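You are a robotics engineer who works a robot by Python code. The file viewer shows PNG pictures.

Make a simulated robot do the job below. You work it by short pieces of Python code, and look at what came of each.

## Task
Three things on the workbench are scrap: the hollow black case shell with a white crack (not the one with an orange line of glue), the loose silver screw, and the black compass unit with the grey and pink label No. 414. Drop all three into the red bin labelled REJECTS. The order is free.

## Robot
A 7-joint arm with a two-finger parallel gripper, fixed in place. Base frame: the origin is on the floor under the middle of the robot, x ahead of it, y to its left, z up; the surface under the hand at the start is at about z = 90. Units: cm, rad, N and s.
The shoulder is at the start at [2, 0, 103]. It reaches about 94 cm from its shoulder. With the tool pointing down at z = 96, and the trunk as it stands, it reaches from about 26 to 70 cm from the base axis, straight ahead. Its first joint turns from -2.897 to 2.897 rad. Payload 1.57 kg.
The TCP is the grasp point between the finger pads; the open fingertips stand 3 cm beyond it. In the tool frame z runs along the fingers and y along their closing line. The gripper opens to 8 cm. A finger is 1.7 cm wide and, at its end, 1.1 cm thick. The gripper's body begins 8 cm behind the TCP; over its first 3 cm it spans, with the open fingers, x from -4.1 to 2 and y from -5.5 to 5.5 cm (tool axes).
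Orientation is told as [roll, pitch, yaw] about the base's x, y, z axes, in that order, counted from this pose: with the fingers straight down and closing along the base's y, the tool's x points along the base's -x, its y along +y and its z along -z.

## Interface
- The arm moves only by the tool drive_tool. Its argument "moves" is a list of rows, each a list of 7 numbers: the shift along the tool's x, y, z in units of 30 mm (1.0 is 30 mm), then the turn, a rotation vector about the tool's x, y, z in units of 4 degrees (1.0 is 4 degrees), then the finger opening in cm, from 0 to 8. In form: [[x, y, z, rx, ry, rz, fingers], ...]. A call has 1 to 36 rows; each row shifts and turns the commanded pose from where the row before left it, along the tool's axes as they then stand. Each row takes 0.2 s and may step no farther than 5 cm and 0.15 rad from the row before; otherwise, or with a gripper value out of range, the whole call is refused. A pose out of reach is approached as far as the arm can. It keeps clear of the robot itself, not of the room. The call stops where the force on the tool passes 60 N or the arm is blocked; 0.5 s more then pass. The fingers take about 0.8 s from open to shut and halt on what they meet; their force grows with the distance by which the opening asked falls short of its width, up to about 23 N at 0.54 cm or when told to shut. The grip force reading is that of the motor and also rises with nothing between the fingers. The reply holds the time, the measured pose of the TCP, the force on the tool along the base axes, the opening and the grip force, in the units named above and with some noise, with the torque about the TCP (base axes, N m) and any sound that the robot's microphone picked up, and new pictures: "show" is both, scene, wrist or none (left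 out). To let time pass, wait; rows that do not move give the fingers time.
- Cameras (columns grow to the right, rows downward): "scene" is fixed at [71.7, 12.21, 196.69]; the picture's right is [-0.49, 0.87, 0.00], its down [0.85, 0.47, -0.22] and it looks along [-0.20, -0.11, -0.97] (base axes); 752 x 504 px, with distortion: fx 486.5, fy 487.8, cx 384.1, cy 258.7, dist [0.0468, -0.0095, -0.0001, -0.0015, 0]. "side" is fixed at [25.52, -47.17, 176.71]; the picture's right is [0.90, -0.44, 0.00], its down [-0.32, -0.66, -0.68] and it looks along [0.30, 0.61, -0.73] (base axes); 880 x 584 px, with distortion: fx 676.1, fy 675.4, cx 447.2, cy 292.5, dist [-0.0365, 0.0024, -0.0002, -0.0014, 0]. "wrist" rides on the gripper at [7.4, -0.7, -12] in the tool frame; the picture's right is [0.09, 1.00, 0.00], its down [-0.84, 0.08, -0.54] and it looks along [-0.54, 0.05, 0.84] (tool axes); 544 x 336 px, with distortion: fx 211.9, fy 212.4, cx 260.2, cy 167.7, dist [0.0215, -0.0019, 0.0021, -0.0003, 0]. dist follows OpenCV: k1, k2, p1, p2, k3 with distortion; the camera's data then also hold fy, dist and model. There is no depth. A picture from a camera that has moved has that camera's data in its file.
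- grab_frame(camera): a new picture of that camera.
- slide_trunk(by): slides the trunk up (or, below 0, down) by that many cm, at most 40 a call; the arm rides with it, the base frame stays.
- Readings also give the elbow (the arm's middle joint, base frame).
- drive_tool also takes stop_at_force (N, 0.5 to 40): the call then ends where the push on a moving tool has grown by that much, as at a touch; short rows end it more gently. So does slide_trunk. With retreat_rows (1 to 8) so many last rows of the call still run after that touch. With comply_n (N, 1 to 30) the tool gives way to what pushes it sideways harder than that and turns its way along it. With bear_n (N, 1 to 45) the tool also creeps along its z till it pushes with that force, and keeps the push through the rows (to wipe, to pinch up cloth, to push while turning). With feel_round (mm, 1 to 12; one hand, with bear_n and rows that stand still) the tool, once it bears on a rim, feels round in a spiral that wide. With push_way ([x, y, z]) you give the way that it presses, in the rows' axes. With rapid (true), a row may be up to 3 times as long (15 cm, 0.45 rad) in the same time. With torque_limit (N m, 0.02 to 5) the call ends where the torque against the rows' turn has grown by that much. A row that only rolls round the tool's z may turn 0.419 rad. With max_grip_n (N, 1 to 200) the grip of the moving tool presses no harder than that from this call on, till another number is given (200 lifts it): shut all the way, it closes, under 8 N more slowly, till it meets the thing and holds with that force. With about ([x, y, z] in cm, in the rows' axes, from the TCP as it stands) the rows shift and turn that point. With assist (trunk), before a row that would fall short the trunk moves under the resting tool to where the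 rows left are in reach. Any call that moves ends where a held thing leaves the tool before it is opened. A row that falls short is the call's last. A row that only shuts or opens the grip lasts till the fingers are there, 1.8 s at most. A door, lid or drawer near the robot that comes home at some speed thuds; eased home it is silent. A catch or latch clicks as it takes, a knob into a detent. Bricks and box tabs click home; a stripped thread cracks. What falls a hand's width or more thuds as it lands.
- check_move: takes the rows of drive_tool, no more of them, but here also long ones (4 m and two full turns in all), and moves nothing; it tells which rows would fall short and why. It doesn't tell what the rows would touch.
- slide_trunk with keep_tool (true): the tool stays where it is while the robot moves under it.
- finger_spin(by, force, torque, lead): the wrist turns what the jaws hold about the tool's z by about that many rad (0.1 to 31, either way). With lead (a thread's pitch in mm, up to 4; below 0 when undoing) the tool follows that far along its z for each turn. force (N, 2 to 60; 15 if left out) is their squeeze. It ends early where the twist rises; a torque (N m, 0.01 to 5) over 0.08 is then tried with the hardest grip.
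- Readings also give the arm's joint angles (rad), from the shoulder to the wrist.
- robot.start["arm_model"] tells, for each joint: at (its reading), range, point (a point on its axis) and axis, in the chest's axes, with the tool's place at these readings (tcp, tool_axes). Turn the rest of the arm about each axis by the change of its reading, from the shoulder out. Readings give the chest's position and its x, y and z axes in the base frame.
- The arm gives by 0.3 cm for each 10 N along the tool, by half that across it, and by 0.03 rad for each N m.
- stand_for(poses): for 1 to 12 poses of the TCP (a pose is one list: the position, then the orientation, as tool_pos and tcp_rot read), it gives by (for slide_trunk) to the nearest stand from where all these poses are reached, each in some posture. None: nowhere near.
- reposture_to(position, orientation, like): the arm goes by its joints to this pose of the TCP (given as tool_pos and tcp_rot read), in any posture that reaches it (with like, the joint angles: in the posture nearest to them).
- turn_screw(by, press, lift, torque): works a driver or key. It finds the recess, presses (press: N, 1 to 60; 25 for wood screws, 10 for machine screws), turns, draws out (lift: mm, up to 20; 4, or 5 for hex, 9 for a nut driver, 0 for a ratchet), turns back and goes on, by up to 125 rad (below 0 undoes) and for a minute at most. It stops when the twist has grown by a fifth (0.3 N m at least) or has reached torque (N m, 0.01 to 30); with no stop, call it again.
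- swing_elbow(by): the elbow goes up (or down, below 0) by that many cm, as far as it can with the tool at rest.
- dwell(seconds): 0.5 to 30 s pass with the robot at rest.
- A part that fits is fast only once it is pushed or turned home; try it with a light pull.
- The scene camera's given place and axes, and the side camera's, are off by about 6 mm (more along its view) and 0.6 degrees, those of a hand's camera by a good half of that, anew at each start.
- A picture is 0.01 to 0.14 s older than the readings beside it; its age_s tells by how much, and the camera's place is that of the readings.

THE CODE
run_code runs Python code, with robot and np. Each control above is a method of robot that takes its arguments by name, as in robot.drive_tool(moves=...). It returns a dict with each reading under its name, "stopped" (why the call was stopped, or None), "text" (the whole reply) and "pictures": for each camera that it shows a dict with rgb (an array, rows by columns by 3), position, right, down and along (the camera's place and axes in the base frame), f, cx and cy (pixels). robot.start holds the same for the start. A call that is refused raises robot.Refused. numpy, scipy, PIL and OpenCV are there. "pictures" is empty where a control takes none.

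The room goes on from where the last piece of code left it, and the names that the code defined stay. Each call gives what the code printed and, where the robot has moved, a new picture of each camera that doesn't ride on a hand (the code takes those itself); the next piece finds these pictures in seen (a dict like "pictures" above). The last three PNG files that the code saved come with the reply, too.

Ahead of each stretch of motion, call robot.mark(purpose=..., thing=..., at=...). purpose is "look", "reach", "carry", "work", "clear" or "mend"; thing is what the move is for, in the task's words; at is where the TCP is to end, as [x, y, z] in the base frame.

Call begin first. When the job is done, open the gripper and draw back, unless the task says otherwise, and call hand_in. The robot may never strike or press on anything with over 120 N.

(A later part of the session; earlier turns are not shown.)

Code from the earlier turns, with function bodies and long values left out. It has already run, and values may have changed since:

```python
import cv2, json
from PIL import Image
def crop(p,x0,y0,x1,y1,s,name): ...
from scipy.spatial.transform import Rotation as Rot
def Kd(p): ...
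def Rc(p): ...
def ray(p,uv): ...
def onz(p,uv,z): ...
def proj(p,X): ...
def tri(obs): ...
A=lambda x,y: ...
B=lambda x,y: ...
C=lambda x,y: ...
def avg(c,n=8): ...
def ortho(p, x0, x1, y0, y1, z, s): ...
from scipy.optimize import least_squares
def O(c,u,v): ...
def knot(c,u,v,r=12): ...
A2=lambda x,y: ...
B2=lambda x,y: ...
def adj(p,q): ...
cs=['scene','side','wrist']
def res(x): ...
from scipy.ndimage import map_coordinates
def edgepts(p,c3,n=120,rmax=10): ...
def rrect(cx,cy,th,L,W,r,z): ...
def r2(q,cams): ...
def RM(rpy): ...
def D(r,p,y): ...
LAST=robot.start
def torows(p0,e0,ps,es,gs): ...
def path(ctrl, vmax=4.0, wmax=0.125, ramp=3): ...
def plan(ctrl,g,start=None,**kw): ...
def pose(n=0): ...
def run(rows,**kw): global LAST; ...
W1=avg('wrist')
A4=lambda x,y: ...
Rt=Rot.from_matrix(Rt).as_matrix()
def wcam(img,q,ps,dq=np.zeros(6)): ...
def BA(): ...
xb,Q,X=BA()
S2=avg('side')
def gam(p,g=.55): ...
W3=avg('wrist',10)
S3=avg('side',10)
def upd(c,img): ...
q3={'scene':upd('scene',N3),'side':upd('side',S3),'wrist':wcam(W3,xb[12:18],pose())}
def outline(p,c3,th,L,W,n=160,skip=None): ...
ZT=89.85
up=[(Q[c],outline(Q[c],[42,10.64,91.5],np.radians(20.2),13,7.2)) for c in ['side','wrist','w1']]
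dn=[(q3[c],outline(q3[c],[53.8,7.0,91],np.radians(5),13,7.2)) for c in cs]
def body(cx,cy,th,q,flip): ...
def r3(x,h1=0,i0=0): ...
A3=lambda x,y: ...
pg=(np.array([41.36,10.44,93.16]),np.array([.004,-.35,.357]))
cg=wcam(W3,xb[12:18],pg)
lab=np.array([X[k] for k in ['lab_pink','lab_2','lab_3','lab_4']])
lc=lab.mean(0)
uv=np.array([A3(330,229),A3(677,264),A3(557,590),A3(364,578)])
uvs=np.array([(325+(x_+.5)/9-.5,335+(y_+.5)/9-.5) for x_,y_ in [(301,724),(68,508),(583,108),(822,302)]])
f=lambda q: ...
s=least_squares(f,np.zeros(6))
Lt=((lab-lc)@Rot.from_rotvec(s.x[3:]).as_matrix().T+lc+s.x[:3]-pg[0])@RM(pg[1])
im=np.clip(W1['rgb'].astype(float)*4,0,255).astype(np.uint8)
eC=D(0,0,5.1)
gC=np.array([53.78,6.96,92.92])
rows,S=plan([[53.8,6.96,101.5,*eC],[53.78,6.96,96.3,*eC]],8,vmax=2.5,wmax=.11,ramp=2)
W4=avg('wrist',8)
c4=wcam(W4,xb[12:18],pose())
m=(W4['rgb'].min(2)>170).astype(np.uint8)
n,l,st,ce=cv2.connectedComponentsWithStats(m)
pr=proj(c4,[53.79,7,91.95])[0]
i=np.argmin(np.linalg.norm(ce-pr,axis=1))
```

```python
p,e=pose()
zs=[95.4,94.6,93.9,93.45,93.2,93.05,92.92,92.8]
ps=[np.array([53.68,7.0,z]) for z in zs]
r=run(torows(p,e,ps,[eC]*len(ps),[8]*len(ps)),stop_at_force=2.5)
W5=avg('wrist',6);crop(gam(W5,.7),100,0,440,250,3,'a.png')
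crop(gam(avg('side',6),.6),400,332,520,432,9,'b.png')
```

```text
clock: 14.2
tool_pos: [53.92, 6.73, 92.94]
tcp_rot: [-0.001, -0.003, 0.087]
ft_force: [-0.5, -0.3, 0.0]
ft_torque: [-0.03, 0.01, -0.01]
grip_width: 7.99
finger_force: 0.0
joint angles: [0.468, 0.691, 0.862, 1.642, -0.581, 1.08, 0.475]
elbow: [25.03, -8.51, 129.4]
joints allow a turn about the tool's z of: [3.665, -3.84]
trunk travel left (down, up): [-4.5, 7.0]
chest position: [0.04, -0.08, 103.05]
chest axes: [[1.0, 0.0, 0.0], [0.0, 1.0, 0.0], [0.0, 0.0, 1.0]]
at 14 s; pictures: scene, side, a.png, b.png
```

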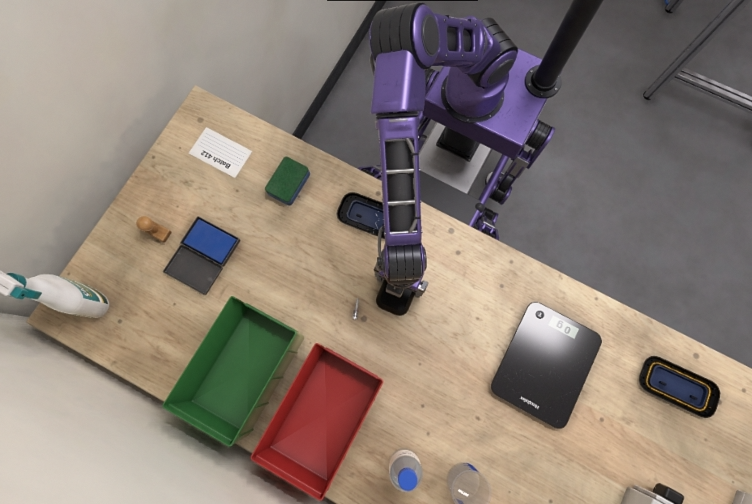

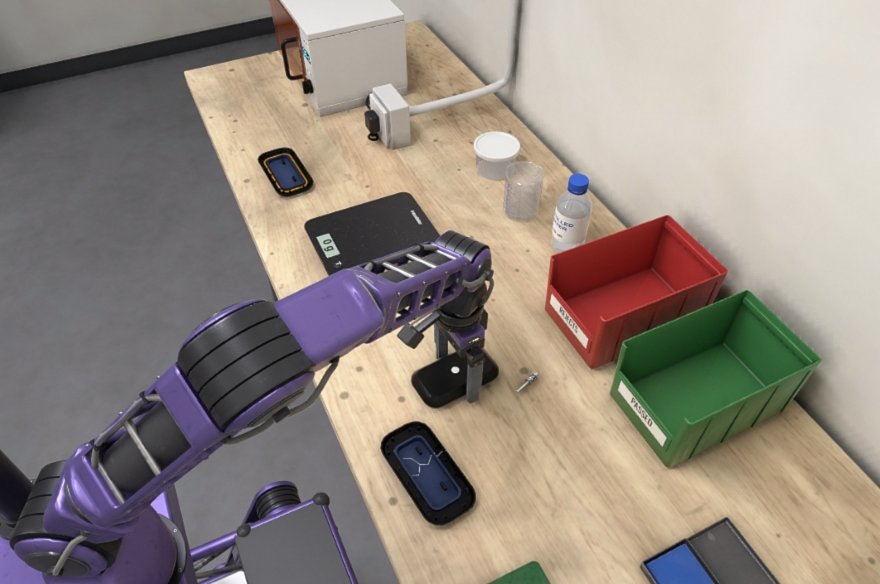

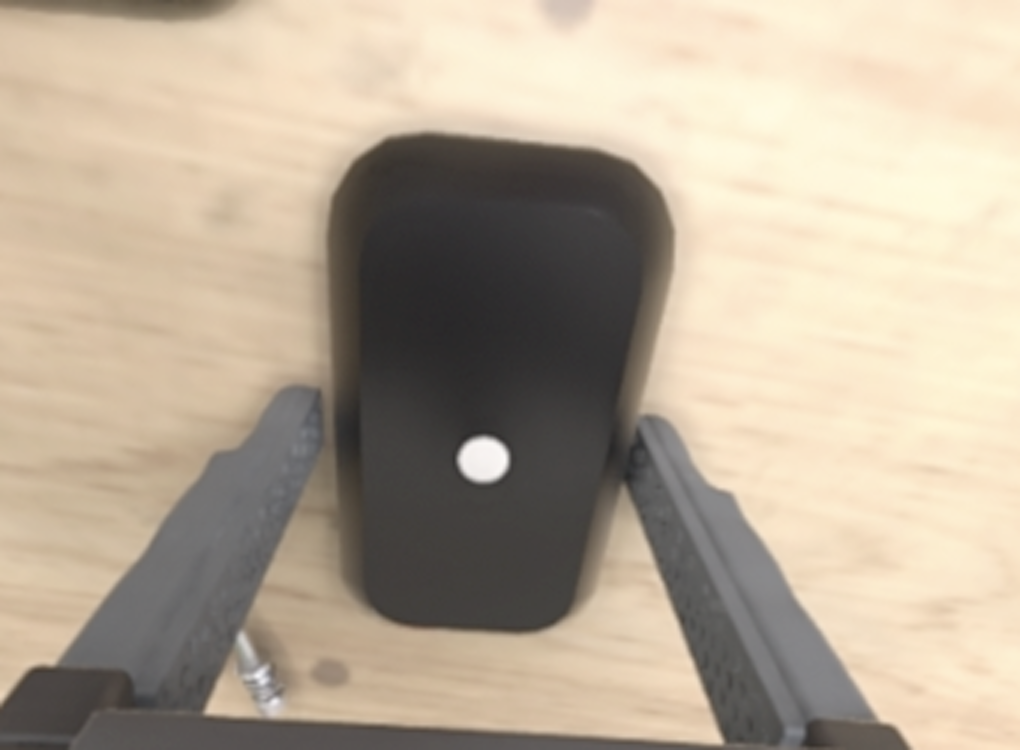

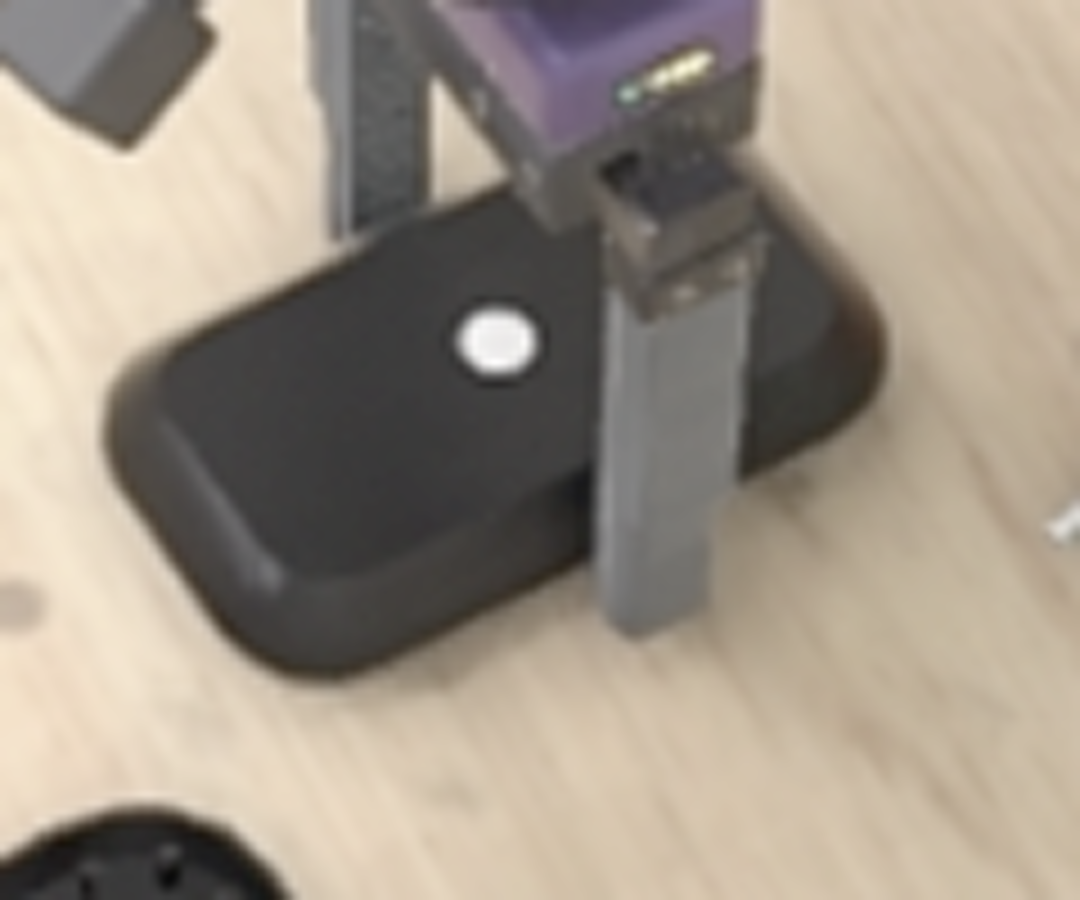

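```python
p,e=pose()
ps=[p+[-.1,.15,-.08]]+[p+[-.1,.15,-.08*i] for i in range(2,6)]
r=run(torows(p,e,ps,[e]*len(ps),[8]*len(ps)),stop_at_force=2.0)
```

```text
clock: 15.2
tool_pos: [53.68, 7.0, 92.98]
tcp_rot: [-0.001, -0.003, 0.089]
ft_force: [0.7, 0.4, 0.2]
ft_torque: [-0.02, 0.01, -0.02]
grip_width: 7.99
finger_force: 0.0
joint angles: [0.464, 0.689, 0.86, 1.644, -0.581, 1.079, 0.478]
elbow: [25.31, -8.71, 129.19]
joints allow a turn about the tool's z of: [3.665, -3.84]
trunk travel left (down, up): [-4.5, 7.0]
chest position: [0.04, -0.08, 103.05]
chest axes: [[1.0, 0.0, 0.0], [0.0, 1.0, 0.0], [0.0, 0.0, 1.0]]
stopped in row 2: the force on the tool changed by as much as was asked; the commanded pose now lies on the row's line, as far along as the tool got
at 15 s; pictures: scene, side
```

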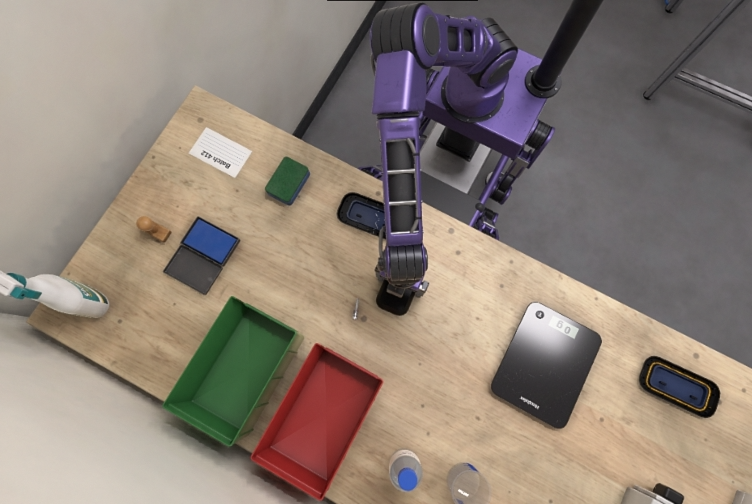

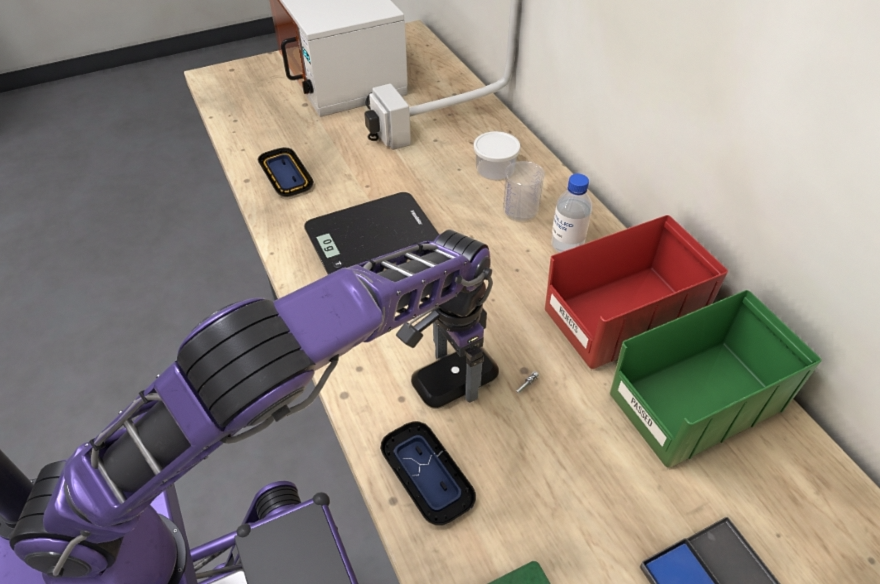

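```python
def dot(img):
    m=(img['rgb'].min(2)>150).astype(np.uint8);n,l,st,ce=cv2.connectedComponentsWithStats(m)
    i=np.argmin(np.linalg.norm(ce-[260,152],axis=1));return ce[i],st[i]
run([[0,0,0,0,0,0,0]],max_grip_n=10)
Wa=avg('wrist',3);print(dot(Wa))
r=run([[0,0,-.15,0,0,0,0],[0,0,-.25,0,0,0,0],[0,0,-.15,0,0,0,0]]+[[0]*7]*3,show='wrist')
print(dot(r['pictures']['wrist']))
Wb=avg('wrist',3);print(dot(Wb))
Image.fromarray(cv2.resize(gam({'rgb':np.hstack([Wa['rgb'][20:240,160:360],Wb['rgb'][20:240,160:360]])},.7)['rgb'],None,fx=3.5,fy=3.5,interpolation=cv2.INTER_CUBIC)).save('a.png')
crop(gam(avg('side',3),.6),400,322,520,422,8,'b.png')
```

```text
clock: 16.1
tool_pos: [53.74, 7.13, 93.04]
tcp_rot: [-0.001, 0.004, 0.087]
ft_force: [0.2, 1.0, -0.4]
mean force: [0.11, -0.06, 0.25]
ft_torque: [0.07, -0.05, -0.01]
grip_width: 7.56
finger_force: 9.2
joint angles: [0.461, 0.693, 0.86, 1.639, -0.578, 1.086, 0.476]
elbow: [25.45, -8.36, 129.36]
joints allow a turn about the tool's z of: [3.665, -3.84]
trunk travel left (down, up): [-4.5, 7.0]
chest position: [0.04, -0.08, 103.05]
chest axes: [[1.0, 0.0, 0.0], [0.0, 1.0, 0.0], [0.0, 0.0, 1.0]]
(array([258.36, 153.39]), array([251, 147,  16,  14, 184], dtype=int32))
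clock: 17.4
tool_pos: [53.82, 7.04, 94.71]
tcp_rot: [-0.003, 0.004, 0.087]
ft_force: [-0.1, -0.2, -1.9]
mean force: [0.07, -0.07, -1.45]
ft_torque: [-0.02, -0.01, 0.01]
grip_width: 7.56
finger_force: 8.8
joint angles: [0.468, 0.668, 0.871, 1.62, -0.555, 1.121, 0.459]
elbow: [24.77, -8.58, 129.72]
joints allow a turn about the tool's z of: [3.665, -3.84]
trunk travel left (down, up): [-4.5, 7.0]
chest position: [0.05, -0.08, 103.05]
chest axes: [[1.0, 0.0, -0.0001], [0.0, 1.0, 0.0], [0.0001, 0.0, 1.0]]
(array([258.19, 153.45]), array([250, 147,  17,  14, 189], dtype=int32))
(array([258.3, 153.4]), array([251, 147,  16,  14, 186], dtype=int32))
at 17 s; pictures: scene, side, a.png, b.png
```

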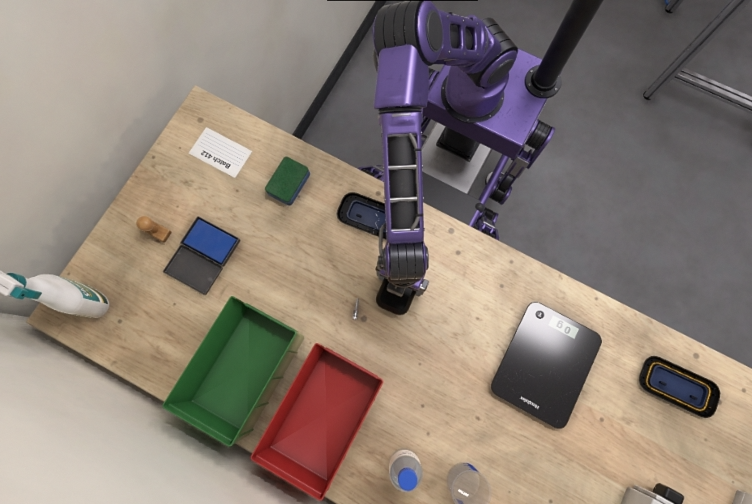

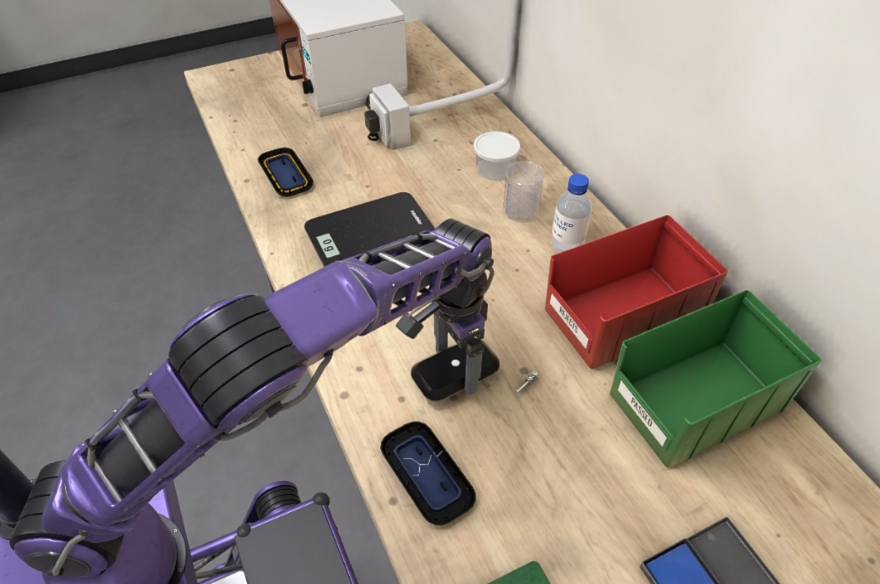

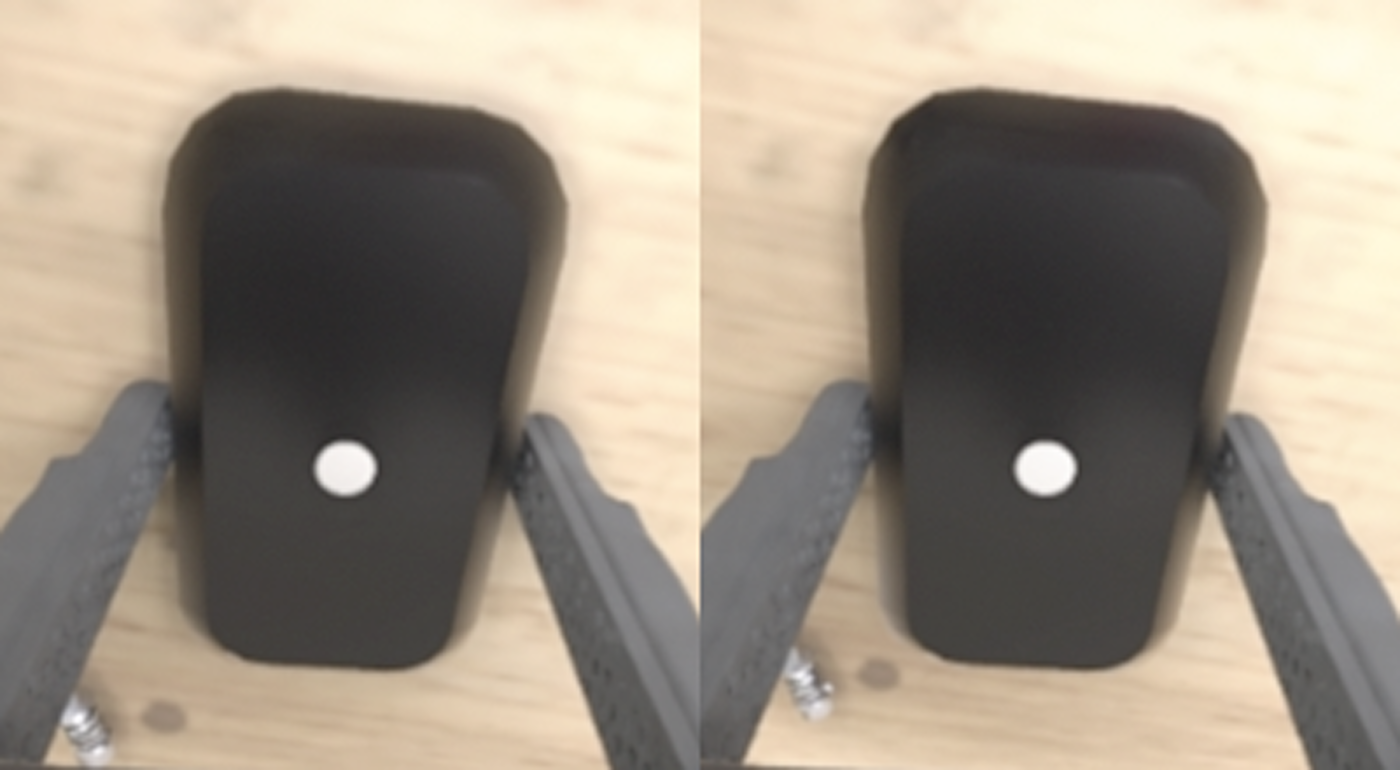

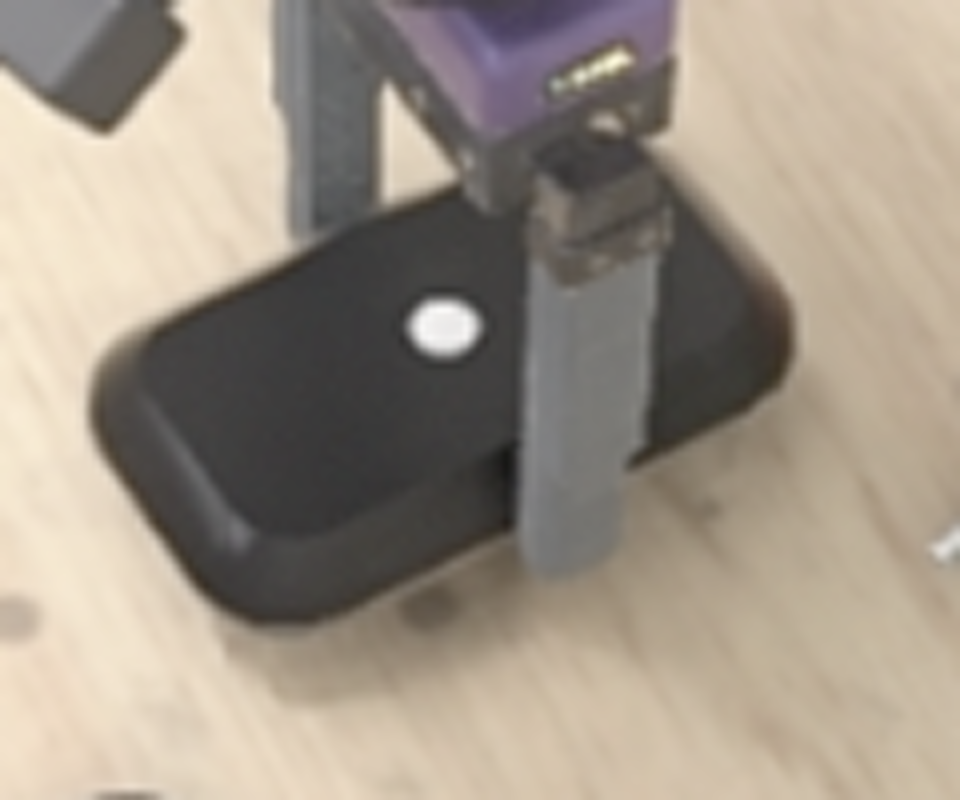

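```python
def clear(S,pts):
    # least distance of tool-frame points to the bin's walls and floor
    boxes=[([73,-1,89.9],[74.2,13.3,97]),([73,-1.2,89.9],[96.5,-.5,102.5]),([73,12.6,89.9],[96.5,13.5,102.5]),([94.6,-1,89.9],[96.5,13.5,102.5]),([73,-1,89],[96.5,13.5,90.4])]
    Wp=np.vstack([s[:3]+pts@RM(s[3:]).T for s in S])
    return [round(float(np.linalg.norm(np.maximum(0,np.maximum(np.array(a)-Wp,Wp-np.array(b))),axis=1).min()),1) for a,b in boxes]
def box(a,b,n=7): return np.array(np.meshgrid(*[np.linspace(a[i],b[i],n) for i in range(3)])).reshape(3,-1).T
HAND=np.vstack([box([-.9,-5.3,-8],[.9,5.3,3]),box([-4.1,-5.5,-11],[2,5.5,-8]),np.array([7.3,-.6,-12])+box([-2.3,-2.3,-2.6],[2.3,2.3,.3])@Rt])
p,e=pose()
eB=D(0,-37,0); tB=np.array([83.3,6.1,97.7])
rows,S=plan([[56,6.8,101,*D(0,-5,4)],[67,6.1,108,*D(0,-24,0)],[79,6.1,106.5,*eB],[*tB,*eB]],0,vmax=2.4,wmax=.06)
print(len(rows),clear(S,box([-6.5,-3.8,.9],[6.5,3.8,3])),clear(S,HAND));t=robot.check_move(moves=rows)['text'];print(t)
if 'every row' in t and min(clear(S,HAND))>.9 and clear(S,box([-6.5,-3.8,.9],[6.5,3.8,3]))[0]>1.5:
    robot.mark(purpose='carry',thing='black compass unit No. 414',at=tB.tolist())
    run(rows)
    W=avg('wrist',4);crop(W,0,0,544,336,2,'a.png')
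    crop(avg('side',3),440,130,760,400,3,'b.png')
```

```text
20 [1.5, 2.8, 2.7, 4.3, 1.0] [4.9, 1.2, 1.1, 8.8, 4.4]
every row is in reach
at 17 s; pictures: scene, side
```

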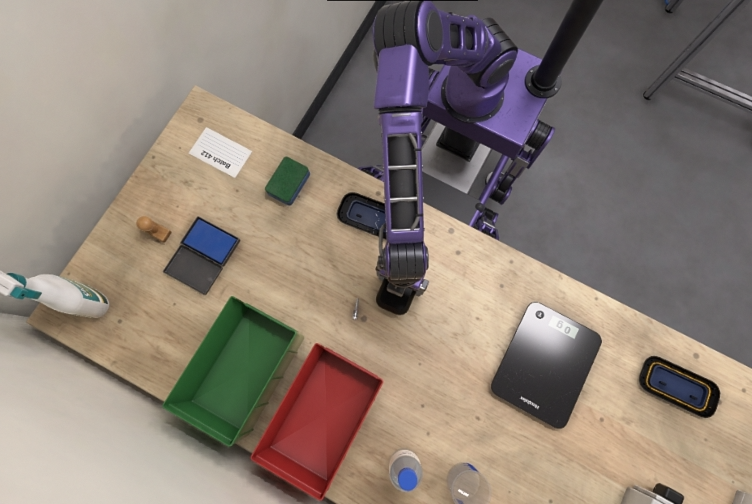

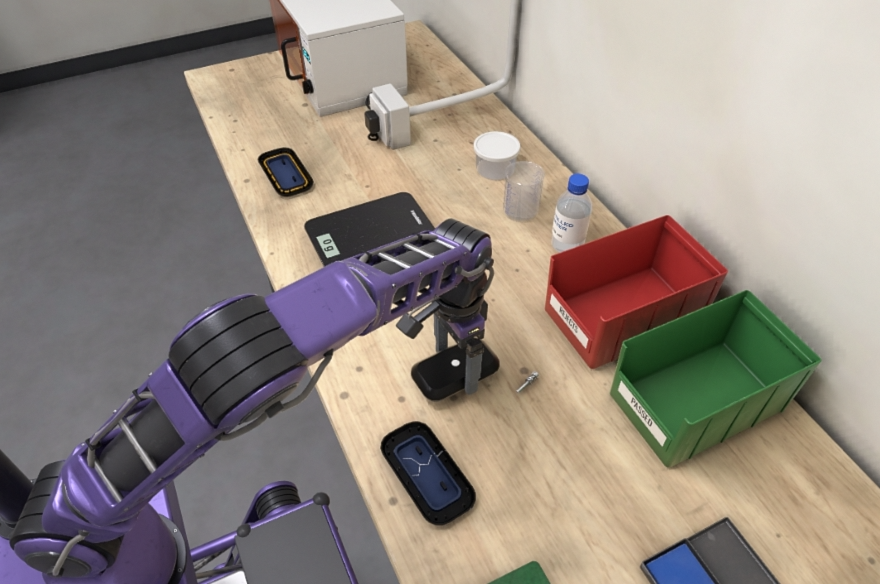

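```python
rows,S=plan([[56,6.8,101,*D(0,-5,4)],[67,6.1,108.5,*D(0,-24,0)],[81,6.1,108,*D(0,-39,0)],[*tB,*eB]],0,vmax=2.4,wmax=.06)
cl=clear(S,box([-6.5,-3.8,.9],[6.5,3.8,3]))
print(len(rows),cl,clear(S,HAND));t=robot.check_move(moves=rows)['text'];print(t)
if 'every row' in t and min(clear(S,HAND))>.9 and cl[0]>2:
    robot.mark(purpose='carry',thing='black compass unit No. 414',at=tB.tolist())
    run(rows)
    W=avg('wrist',4);crop(W,0,0,544,336,2,'a.png')
    crop(avg('side',3),440,130,760,400,3,'b.png')
```

```text
21 [3.0, 2.8, 2.7, 4.3, 1.0] [4.9, 1.2, 1.1, 8.8, 4.4]
every row is in reach
clock: 22.0
tool_pos: [83.36, 6.24, 97.64]
tcp_rot: [0.008, -0.653, -0.003]
ft_force: [0.4, -0.5, -2.1]
ft_torque: [-0.01, 0.05, 0.01]
grip_width: 7.56
finger_force: 8.3
joint angles: [0.14, 1.115, 0.712, 0.712, -0.871, 0.843, 0.407]
elbow: [35.46, -2.36, 116.45]
joints allow a turn about the tool's z of: [2.793, -3.491]
trunk travel left (down, up): [-4.5, 7.0]
chest position: [0.02, -0.01, 103.05]
chest axes: [[1.0, 0.0, -0.0001], [0.0, 1.0, 0.0], [0.0001, 0.0, 1.0]]
at 22 s; pictures: scene, side, a.png, b.png
```

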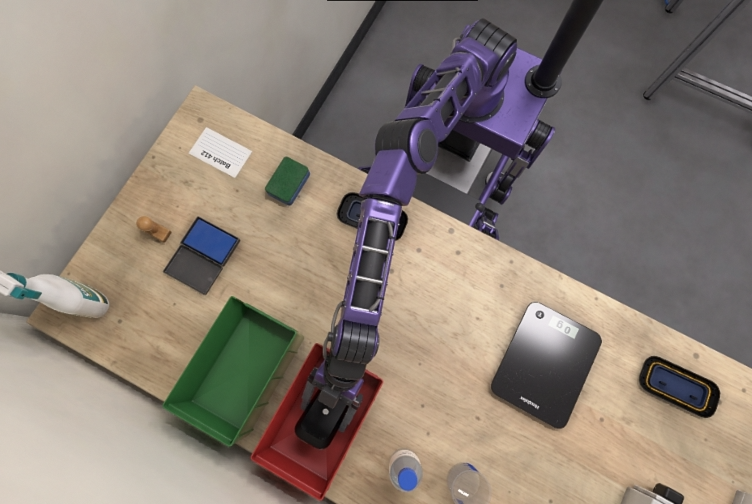

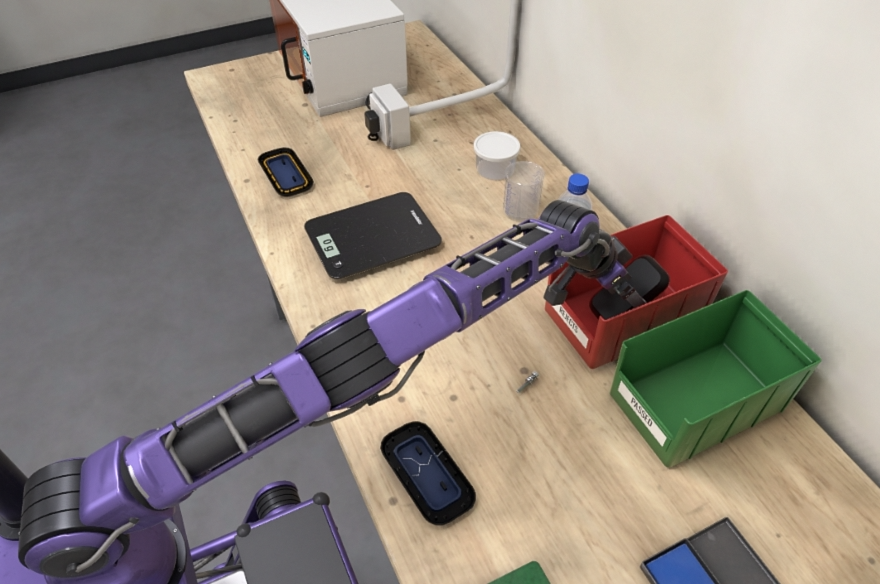

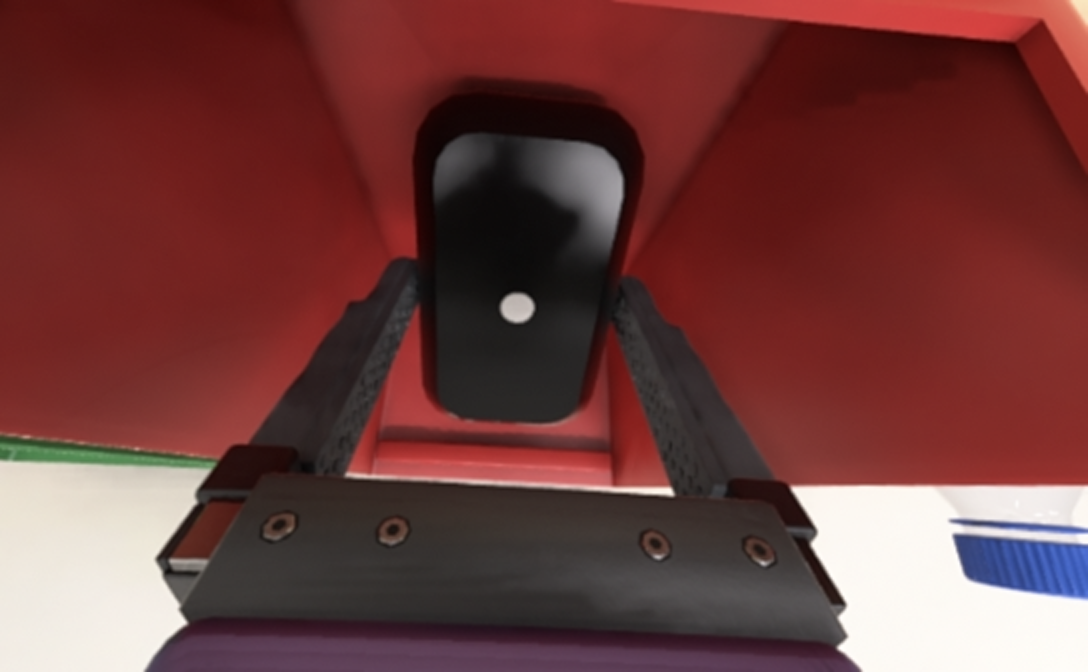

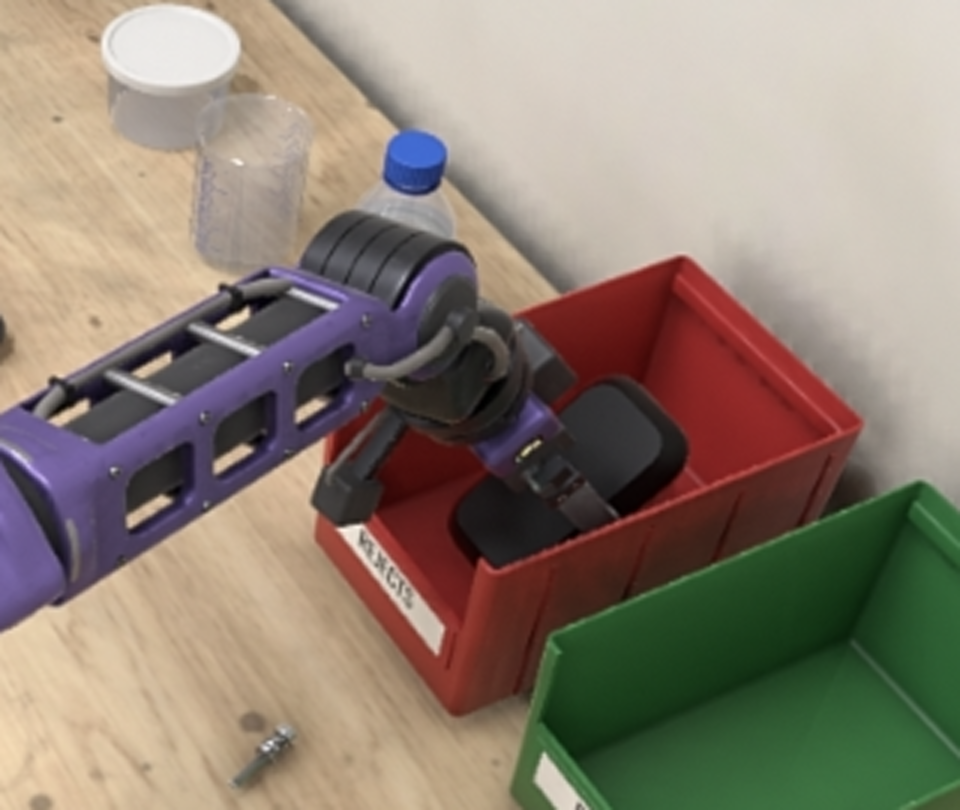

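```python
robot.mark(purpose='clear',thing='black compass unit No. 414',at=list(LAST['tool_pos']))
run([[0,0,0,0,0,0,8]])
W=avg('wrist',4);crop(W,0,0,544,336,2,'a.png')
# screw from earlier views
ims=[ortho(c,58.5,67.5,-2.5,5,90.35,40) for c in [Q['scene'],Q['side'],q3['wrist'],c4]]
Image.fromarray(np.hstack(ims)).save('b.png')
```

```text
clock: 22.6
tool_pos: [83.38, 6.25, 97.63]
tcp_rot: [0.001, -0.644, -0.001]
ft_force: [0.1, 0.0, -0.4]
mean force: [-0.14, -0.33, -0.8]
ft_torque: [0.01, -0.01, -0.01]
grip_width: 8.0
finger_force: 0.0
joint angles: [0.133, 1.124, 0.714, 0.689, -0.867, 0.862, 0.394]
elbow: [35.65, -2.02, 116.22]
joints allow a turn about the tool's z of: [2.793, -3.491]
trunk travel left (down, up): [-4.5, 7.0]
chest position: [0.01, -0.01, 103.06]
chest axes: [[1.0, 0.0, 0.0], [0.0, 1.0, 0.0], [0.0, 0.0, 1.0]]
at 23 s; pictures: scene, side, a.png, b.png
```

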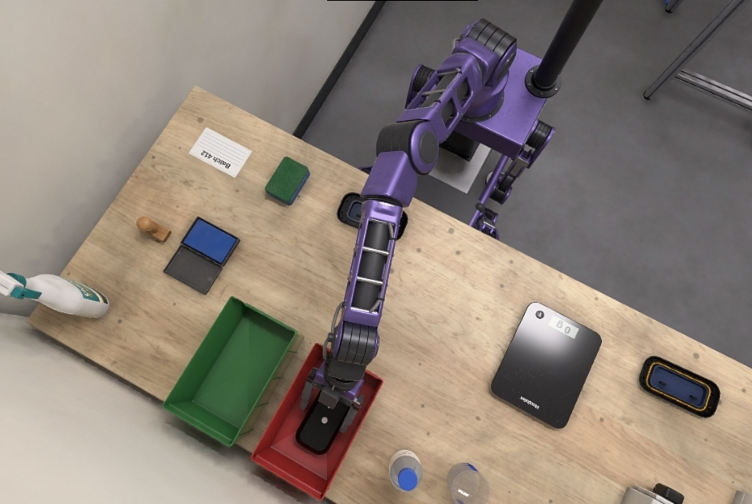

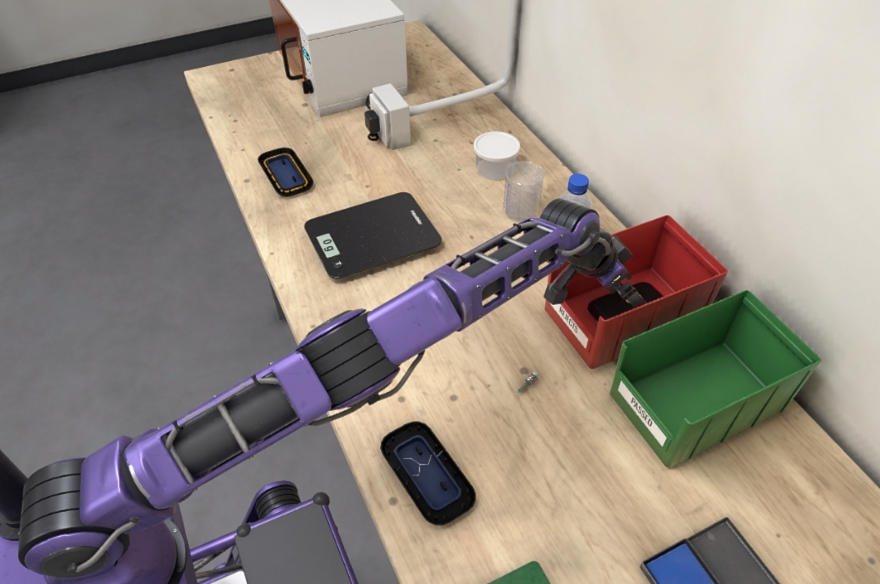

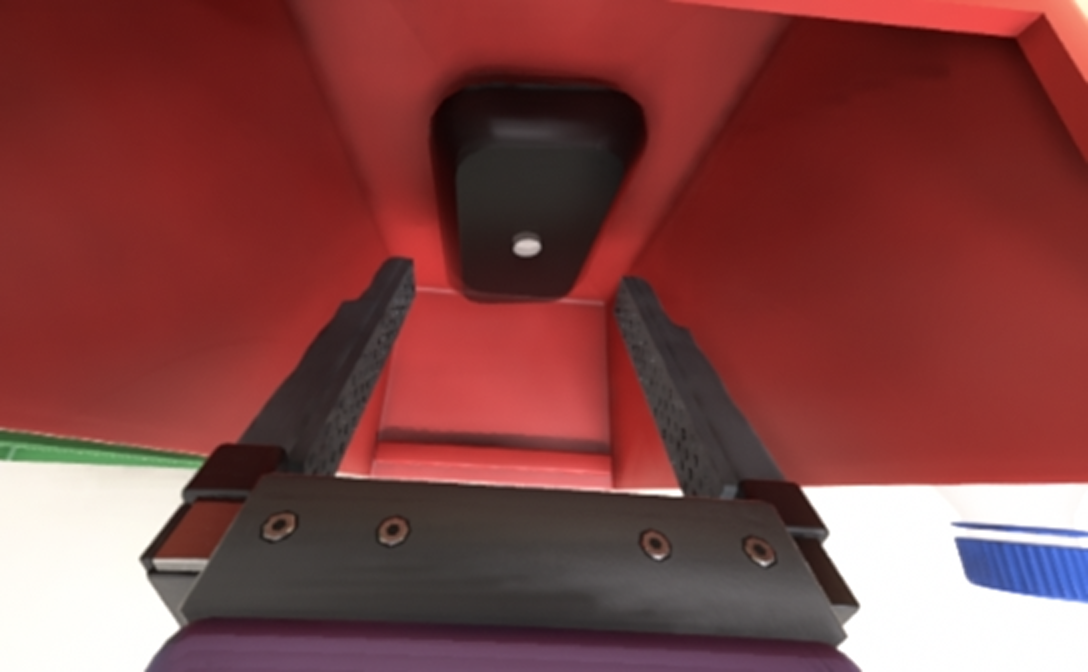

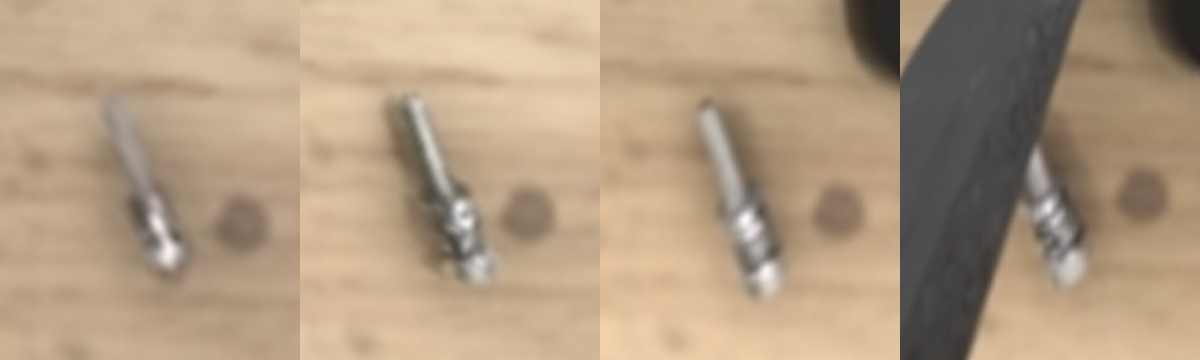

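```python
p,e=pose()
eS=D(0,0,19.5); gS=np.array([63.9,1.3,93.08])
gf=lambda n:np.interp(np.arange(n),[0,1,n*.6],[8,8,3.0])
rows,S=plan([[77,6.1,106.5,*D(0,-33,0)],[64,1.6,106,*D(0,-8,14)],[63.9,1.3,96.0,*eS]],gf,vmax=3.0,wmax=.09)
print(len(rows),clear(S,HAND));t=robot.check_move(moves=rows)['text'];print(t)
if 'every row' in t and min(clear(S,HAND))>.8:
    robot.mark(purpose='reach',thing='loose silver screw',at=gS.tolist())
    run(rows)
    W6=avg('wrist',8);c6=wcam(W6,xb[12:18],pose());crop(W6,190,70,330,190,8,'a.png')
    Image.fromarray(ortho(c6,58.5,67.5,-2.5,5,90.35,100)).save('b.png')
```

```text
14 [5.3, 0.3, 1.1, 9.1, 4.9]
every row is in reach
at 23 s; pictures: scene, side
```

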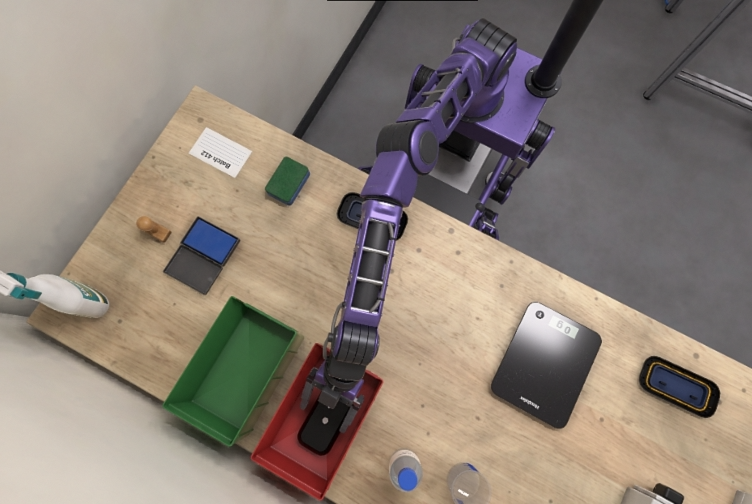

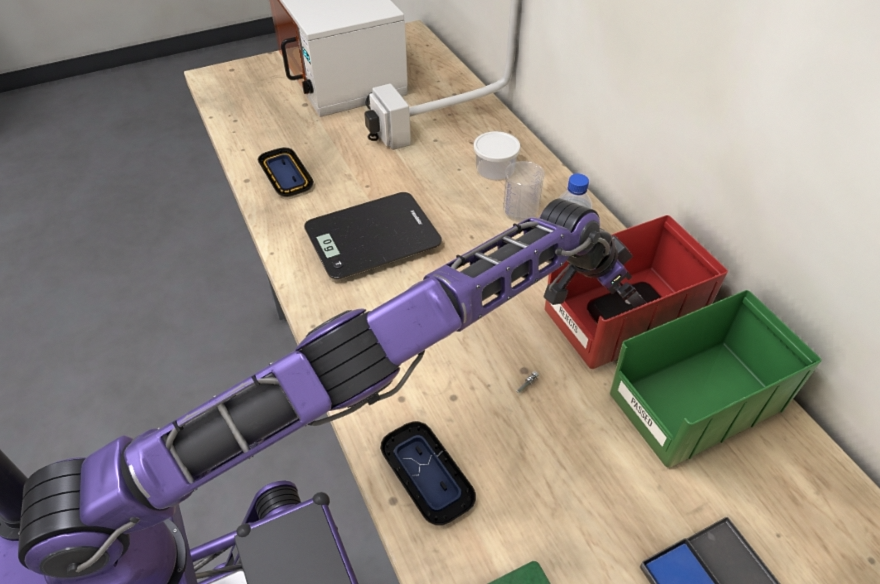

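```python
rows,S=plan([[77.5,6.2,105.5,*D(0,-34,0)],[70,5.6,106,*D(0,-20,4)],[64,1.5,102,*D(0,-4,17)],[63.9,1.3,96.0,*eS]],gf,vmax=3.0,wmax=.09)
print(len(rows),clear(S,HAND));t=robot.check_move(moves=rows)['text'];print(t)
if 'every row' in t and min(clear(S,HAND))>.8:
    robot.mark(purpose='reach',thing='loose silver screw',at=gS.tolist())
    run(rows)
    W6=avg('wrist',8);c6=wcam(W6,xb[12:18],pose());crop(W6,190,70,330,190,8,'a.png')
    Image.fromarray(ortho(c6,58.5,67.5,-2.5,5,90.35,100)).save('b.png')
```

```text
15 [5.5, 0.9, 1.1, 9.1, 4.8]
every row is in reach
clock: 26.5
tool_pos: [63.62, 1.03, 95.86]
tcp_rot: [0.003, -0.002, 0.342]
ft_force: [0.1, 1.4, 0.7]
ft_torque: [0.0, 0.0, 0.01]
grip_width: 2.94
finger_force: 0.1
joint angles: [0.419, 0.913, 0.862, 1.148, -0.66, 1.346, 0.03]
elbow: [30.42, -9.96, 123.25]
joints allow a turn about the tool's z of: [3.316, -3.142]
trunk travel left (down, up): [-4.5, 7.0]
chest position: [0.01, 0.0, 103.05]
chest axes: [[1.0, 0.0, 0.0], [0.0, 1.0, -0.0001], [0.0, 0.0001, 1.0]]
at 26 s; pictures: scene, side, a.png, b.png
```

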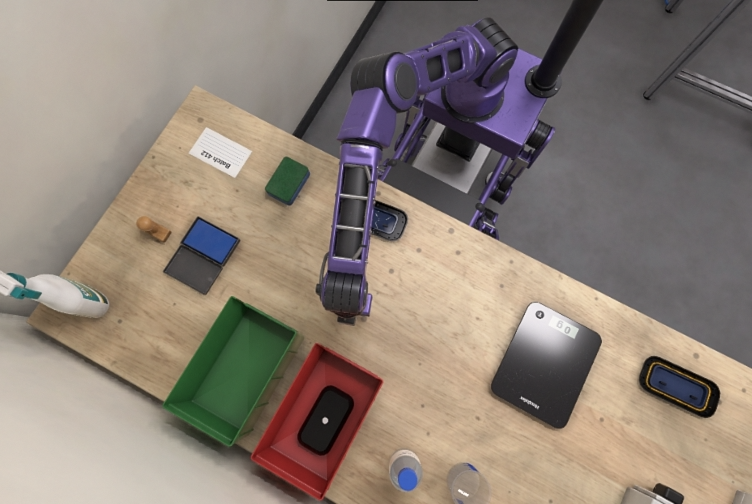

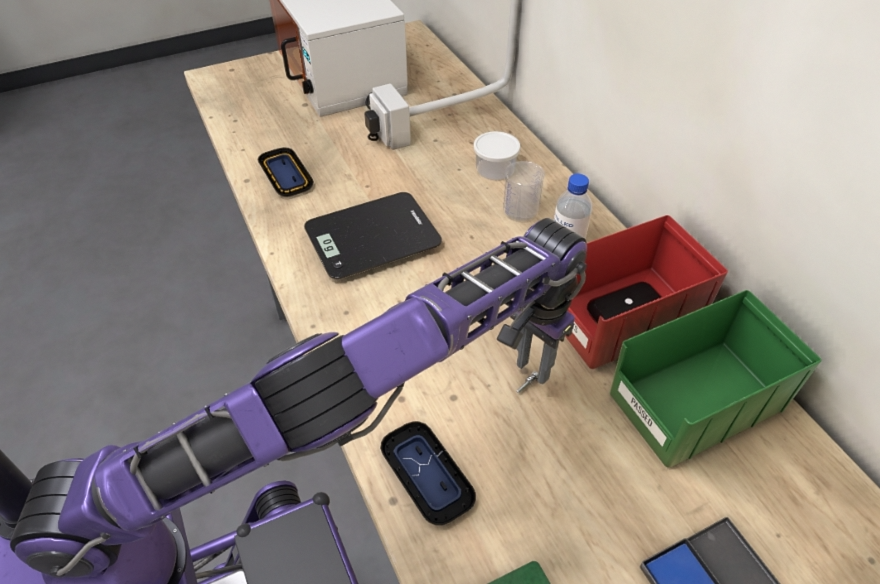

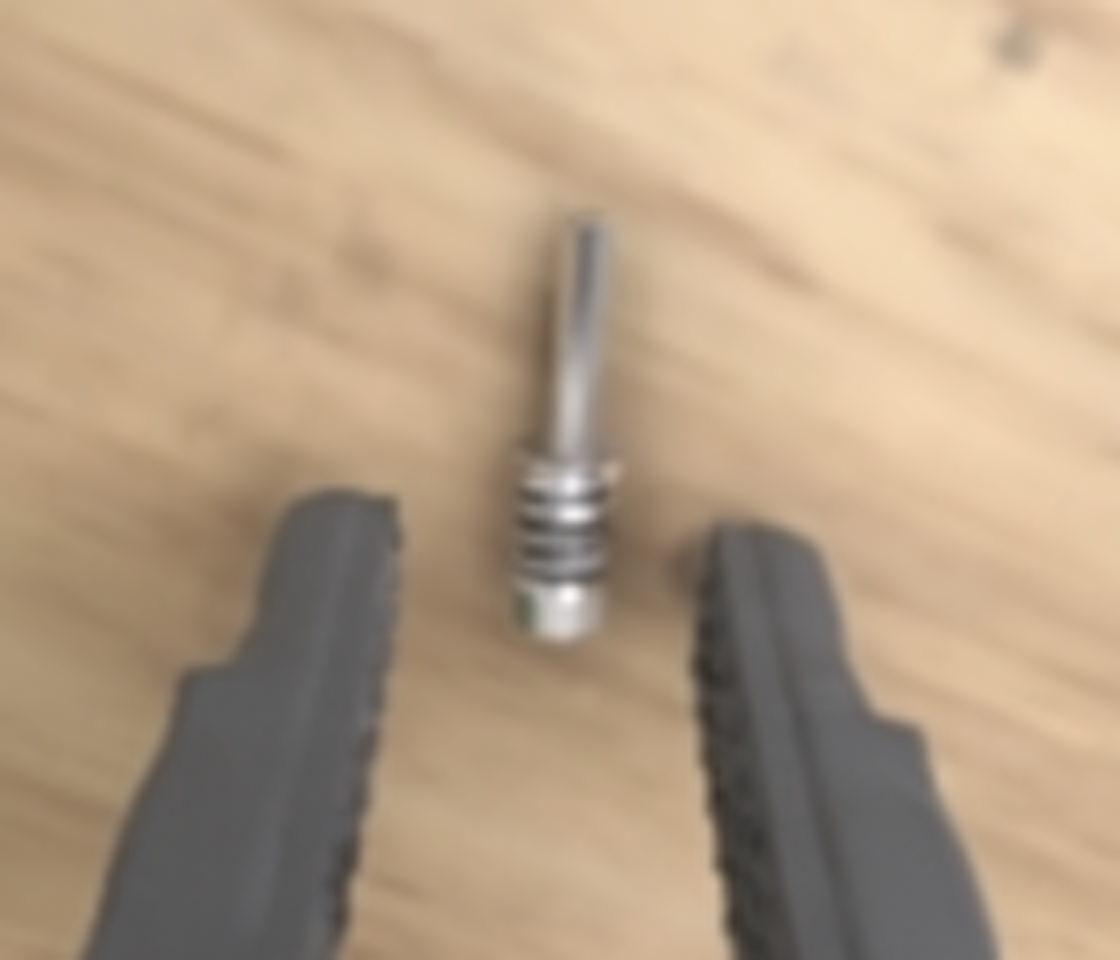

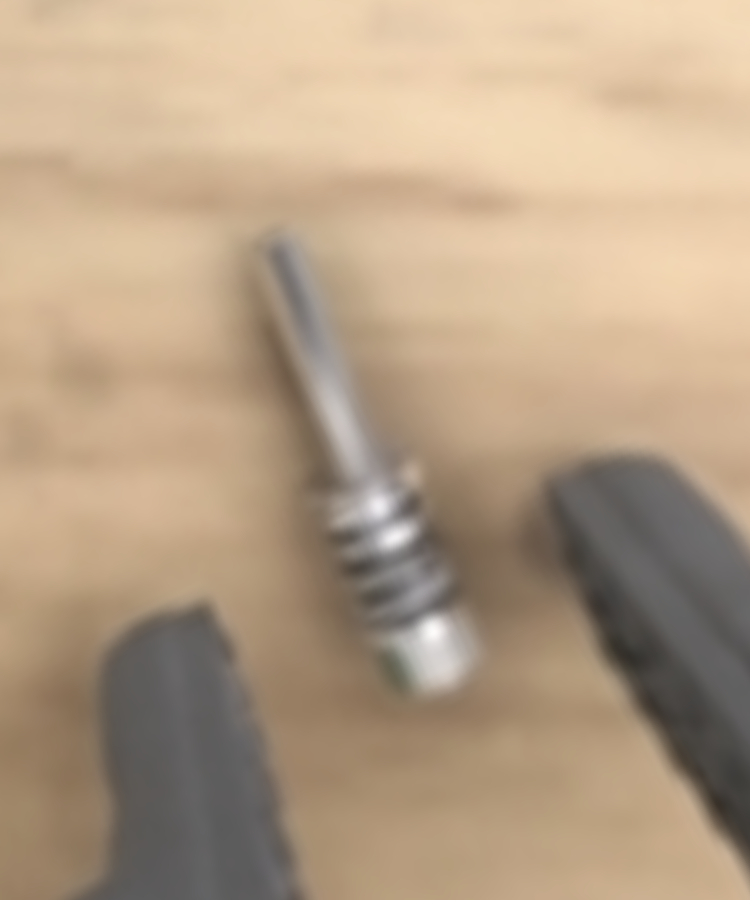

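```python
p,e=pose(); p0=np.array([63.72,1.11,95.95])
eS=D(0,0,19.8)
zs=[95.3,94.5,93.8,93.35,93.15,93.05]; fr=[.45,.85,1,1,1,1]
ps=[np.array([*(p0[:2]+f*(np.array([64.1,1.42])-p0[:2])),z]) for z,f in zip(zs,fr)]
r=run(torows(p0,e,ps,[eS]*len(ps),[3.0]*len(ps)),stop_at_force=3)
if r['tool_pos'][2]<93.2:
    run([[0,0,0,0,0,0,0]],max_grip_n=10)
W=avg('wrist',6);crop(W,190,70,330,190,7,'a.png')
crop(avg('side',6),495,345,575,415,11,'b.png')
```

```text
clock: 28.2
tool_pos: [64.25, 1.62, 93.05]
tcp_rot: [-0.002, -0.005, 0.345]
ft_force: [-0.9, -0.6, -0.1]
ft_torque: [-0.02, -0.01, -0.02]
grip_width: 2.94
finger_force: 0.0
joint angles: [0.4, 0.946, 0.838, 1.162, -0.677, 1.297, 0.042]
elbow: [31.02, -9.31, 122.25]
joints allow a turn about the tool's z of: [3.491, -3.142]
trunk travel left (down, up): [-4.5, 7.0]
chest position: [0.01, -0.01, 103.04]
chest axes: [[1.0, 0.0, 0.0], [0.0, 1.0, 0.0], [0.0, 0.0, 1.0]]
clock: 29.5
tool_pos: [64.1, 1.47, 93.09]
tcp_rot: [-0.002, -0.005, 0.345]
ft_force: [-0.3, -0.1, -0.1]
mean force: [0.02, -0.08, 0.06]
ft_torque: [0.0, 0.0, 0.04]
grip_width: 1.12
finger_force: 10.3
joint angles: [0.401, 0.944, 0.838, 1.166, -0.675, 1.295, 0.042]
elbow: [31.44, -9.34, 122.3]
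joints allow a turn about the tool's z of: [3.491, -3.142]
trunk travel left (down, up): [-4.5, 7.0]
chest position: [0.01, -0.01, 103.04]
chest axes: [[1.0, 0.0, 0.0], [0.0, 1.0, 0.0], [0.0, 0.0, 1.0]]
at 30 s; pictures: scene, side, a.png, b.png
```

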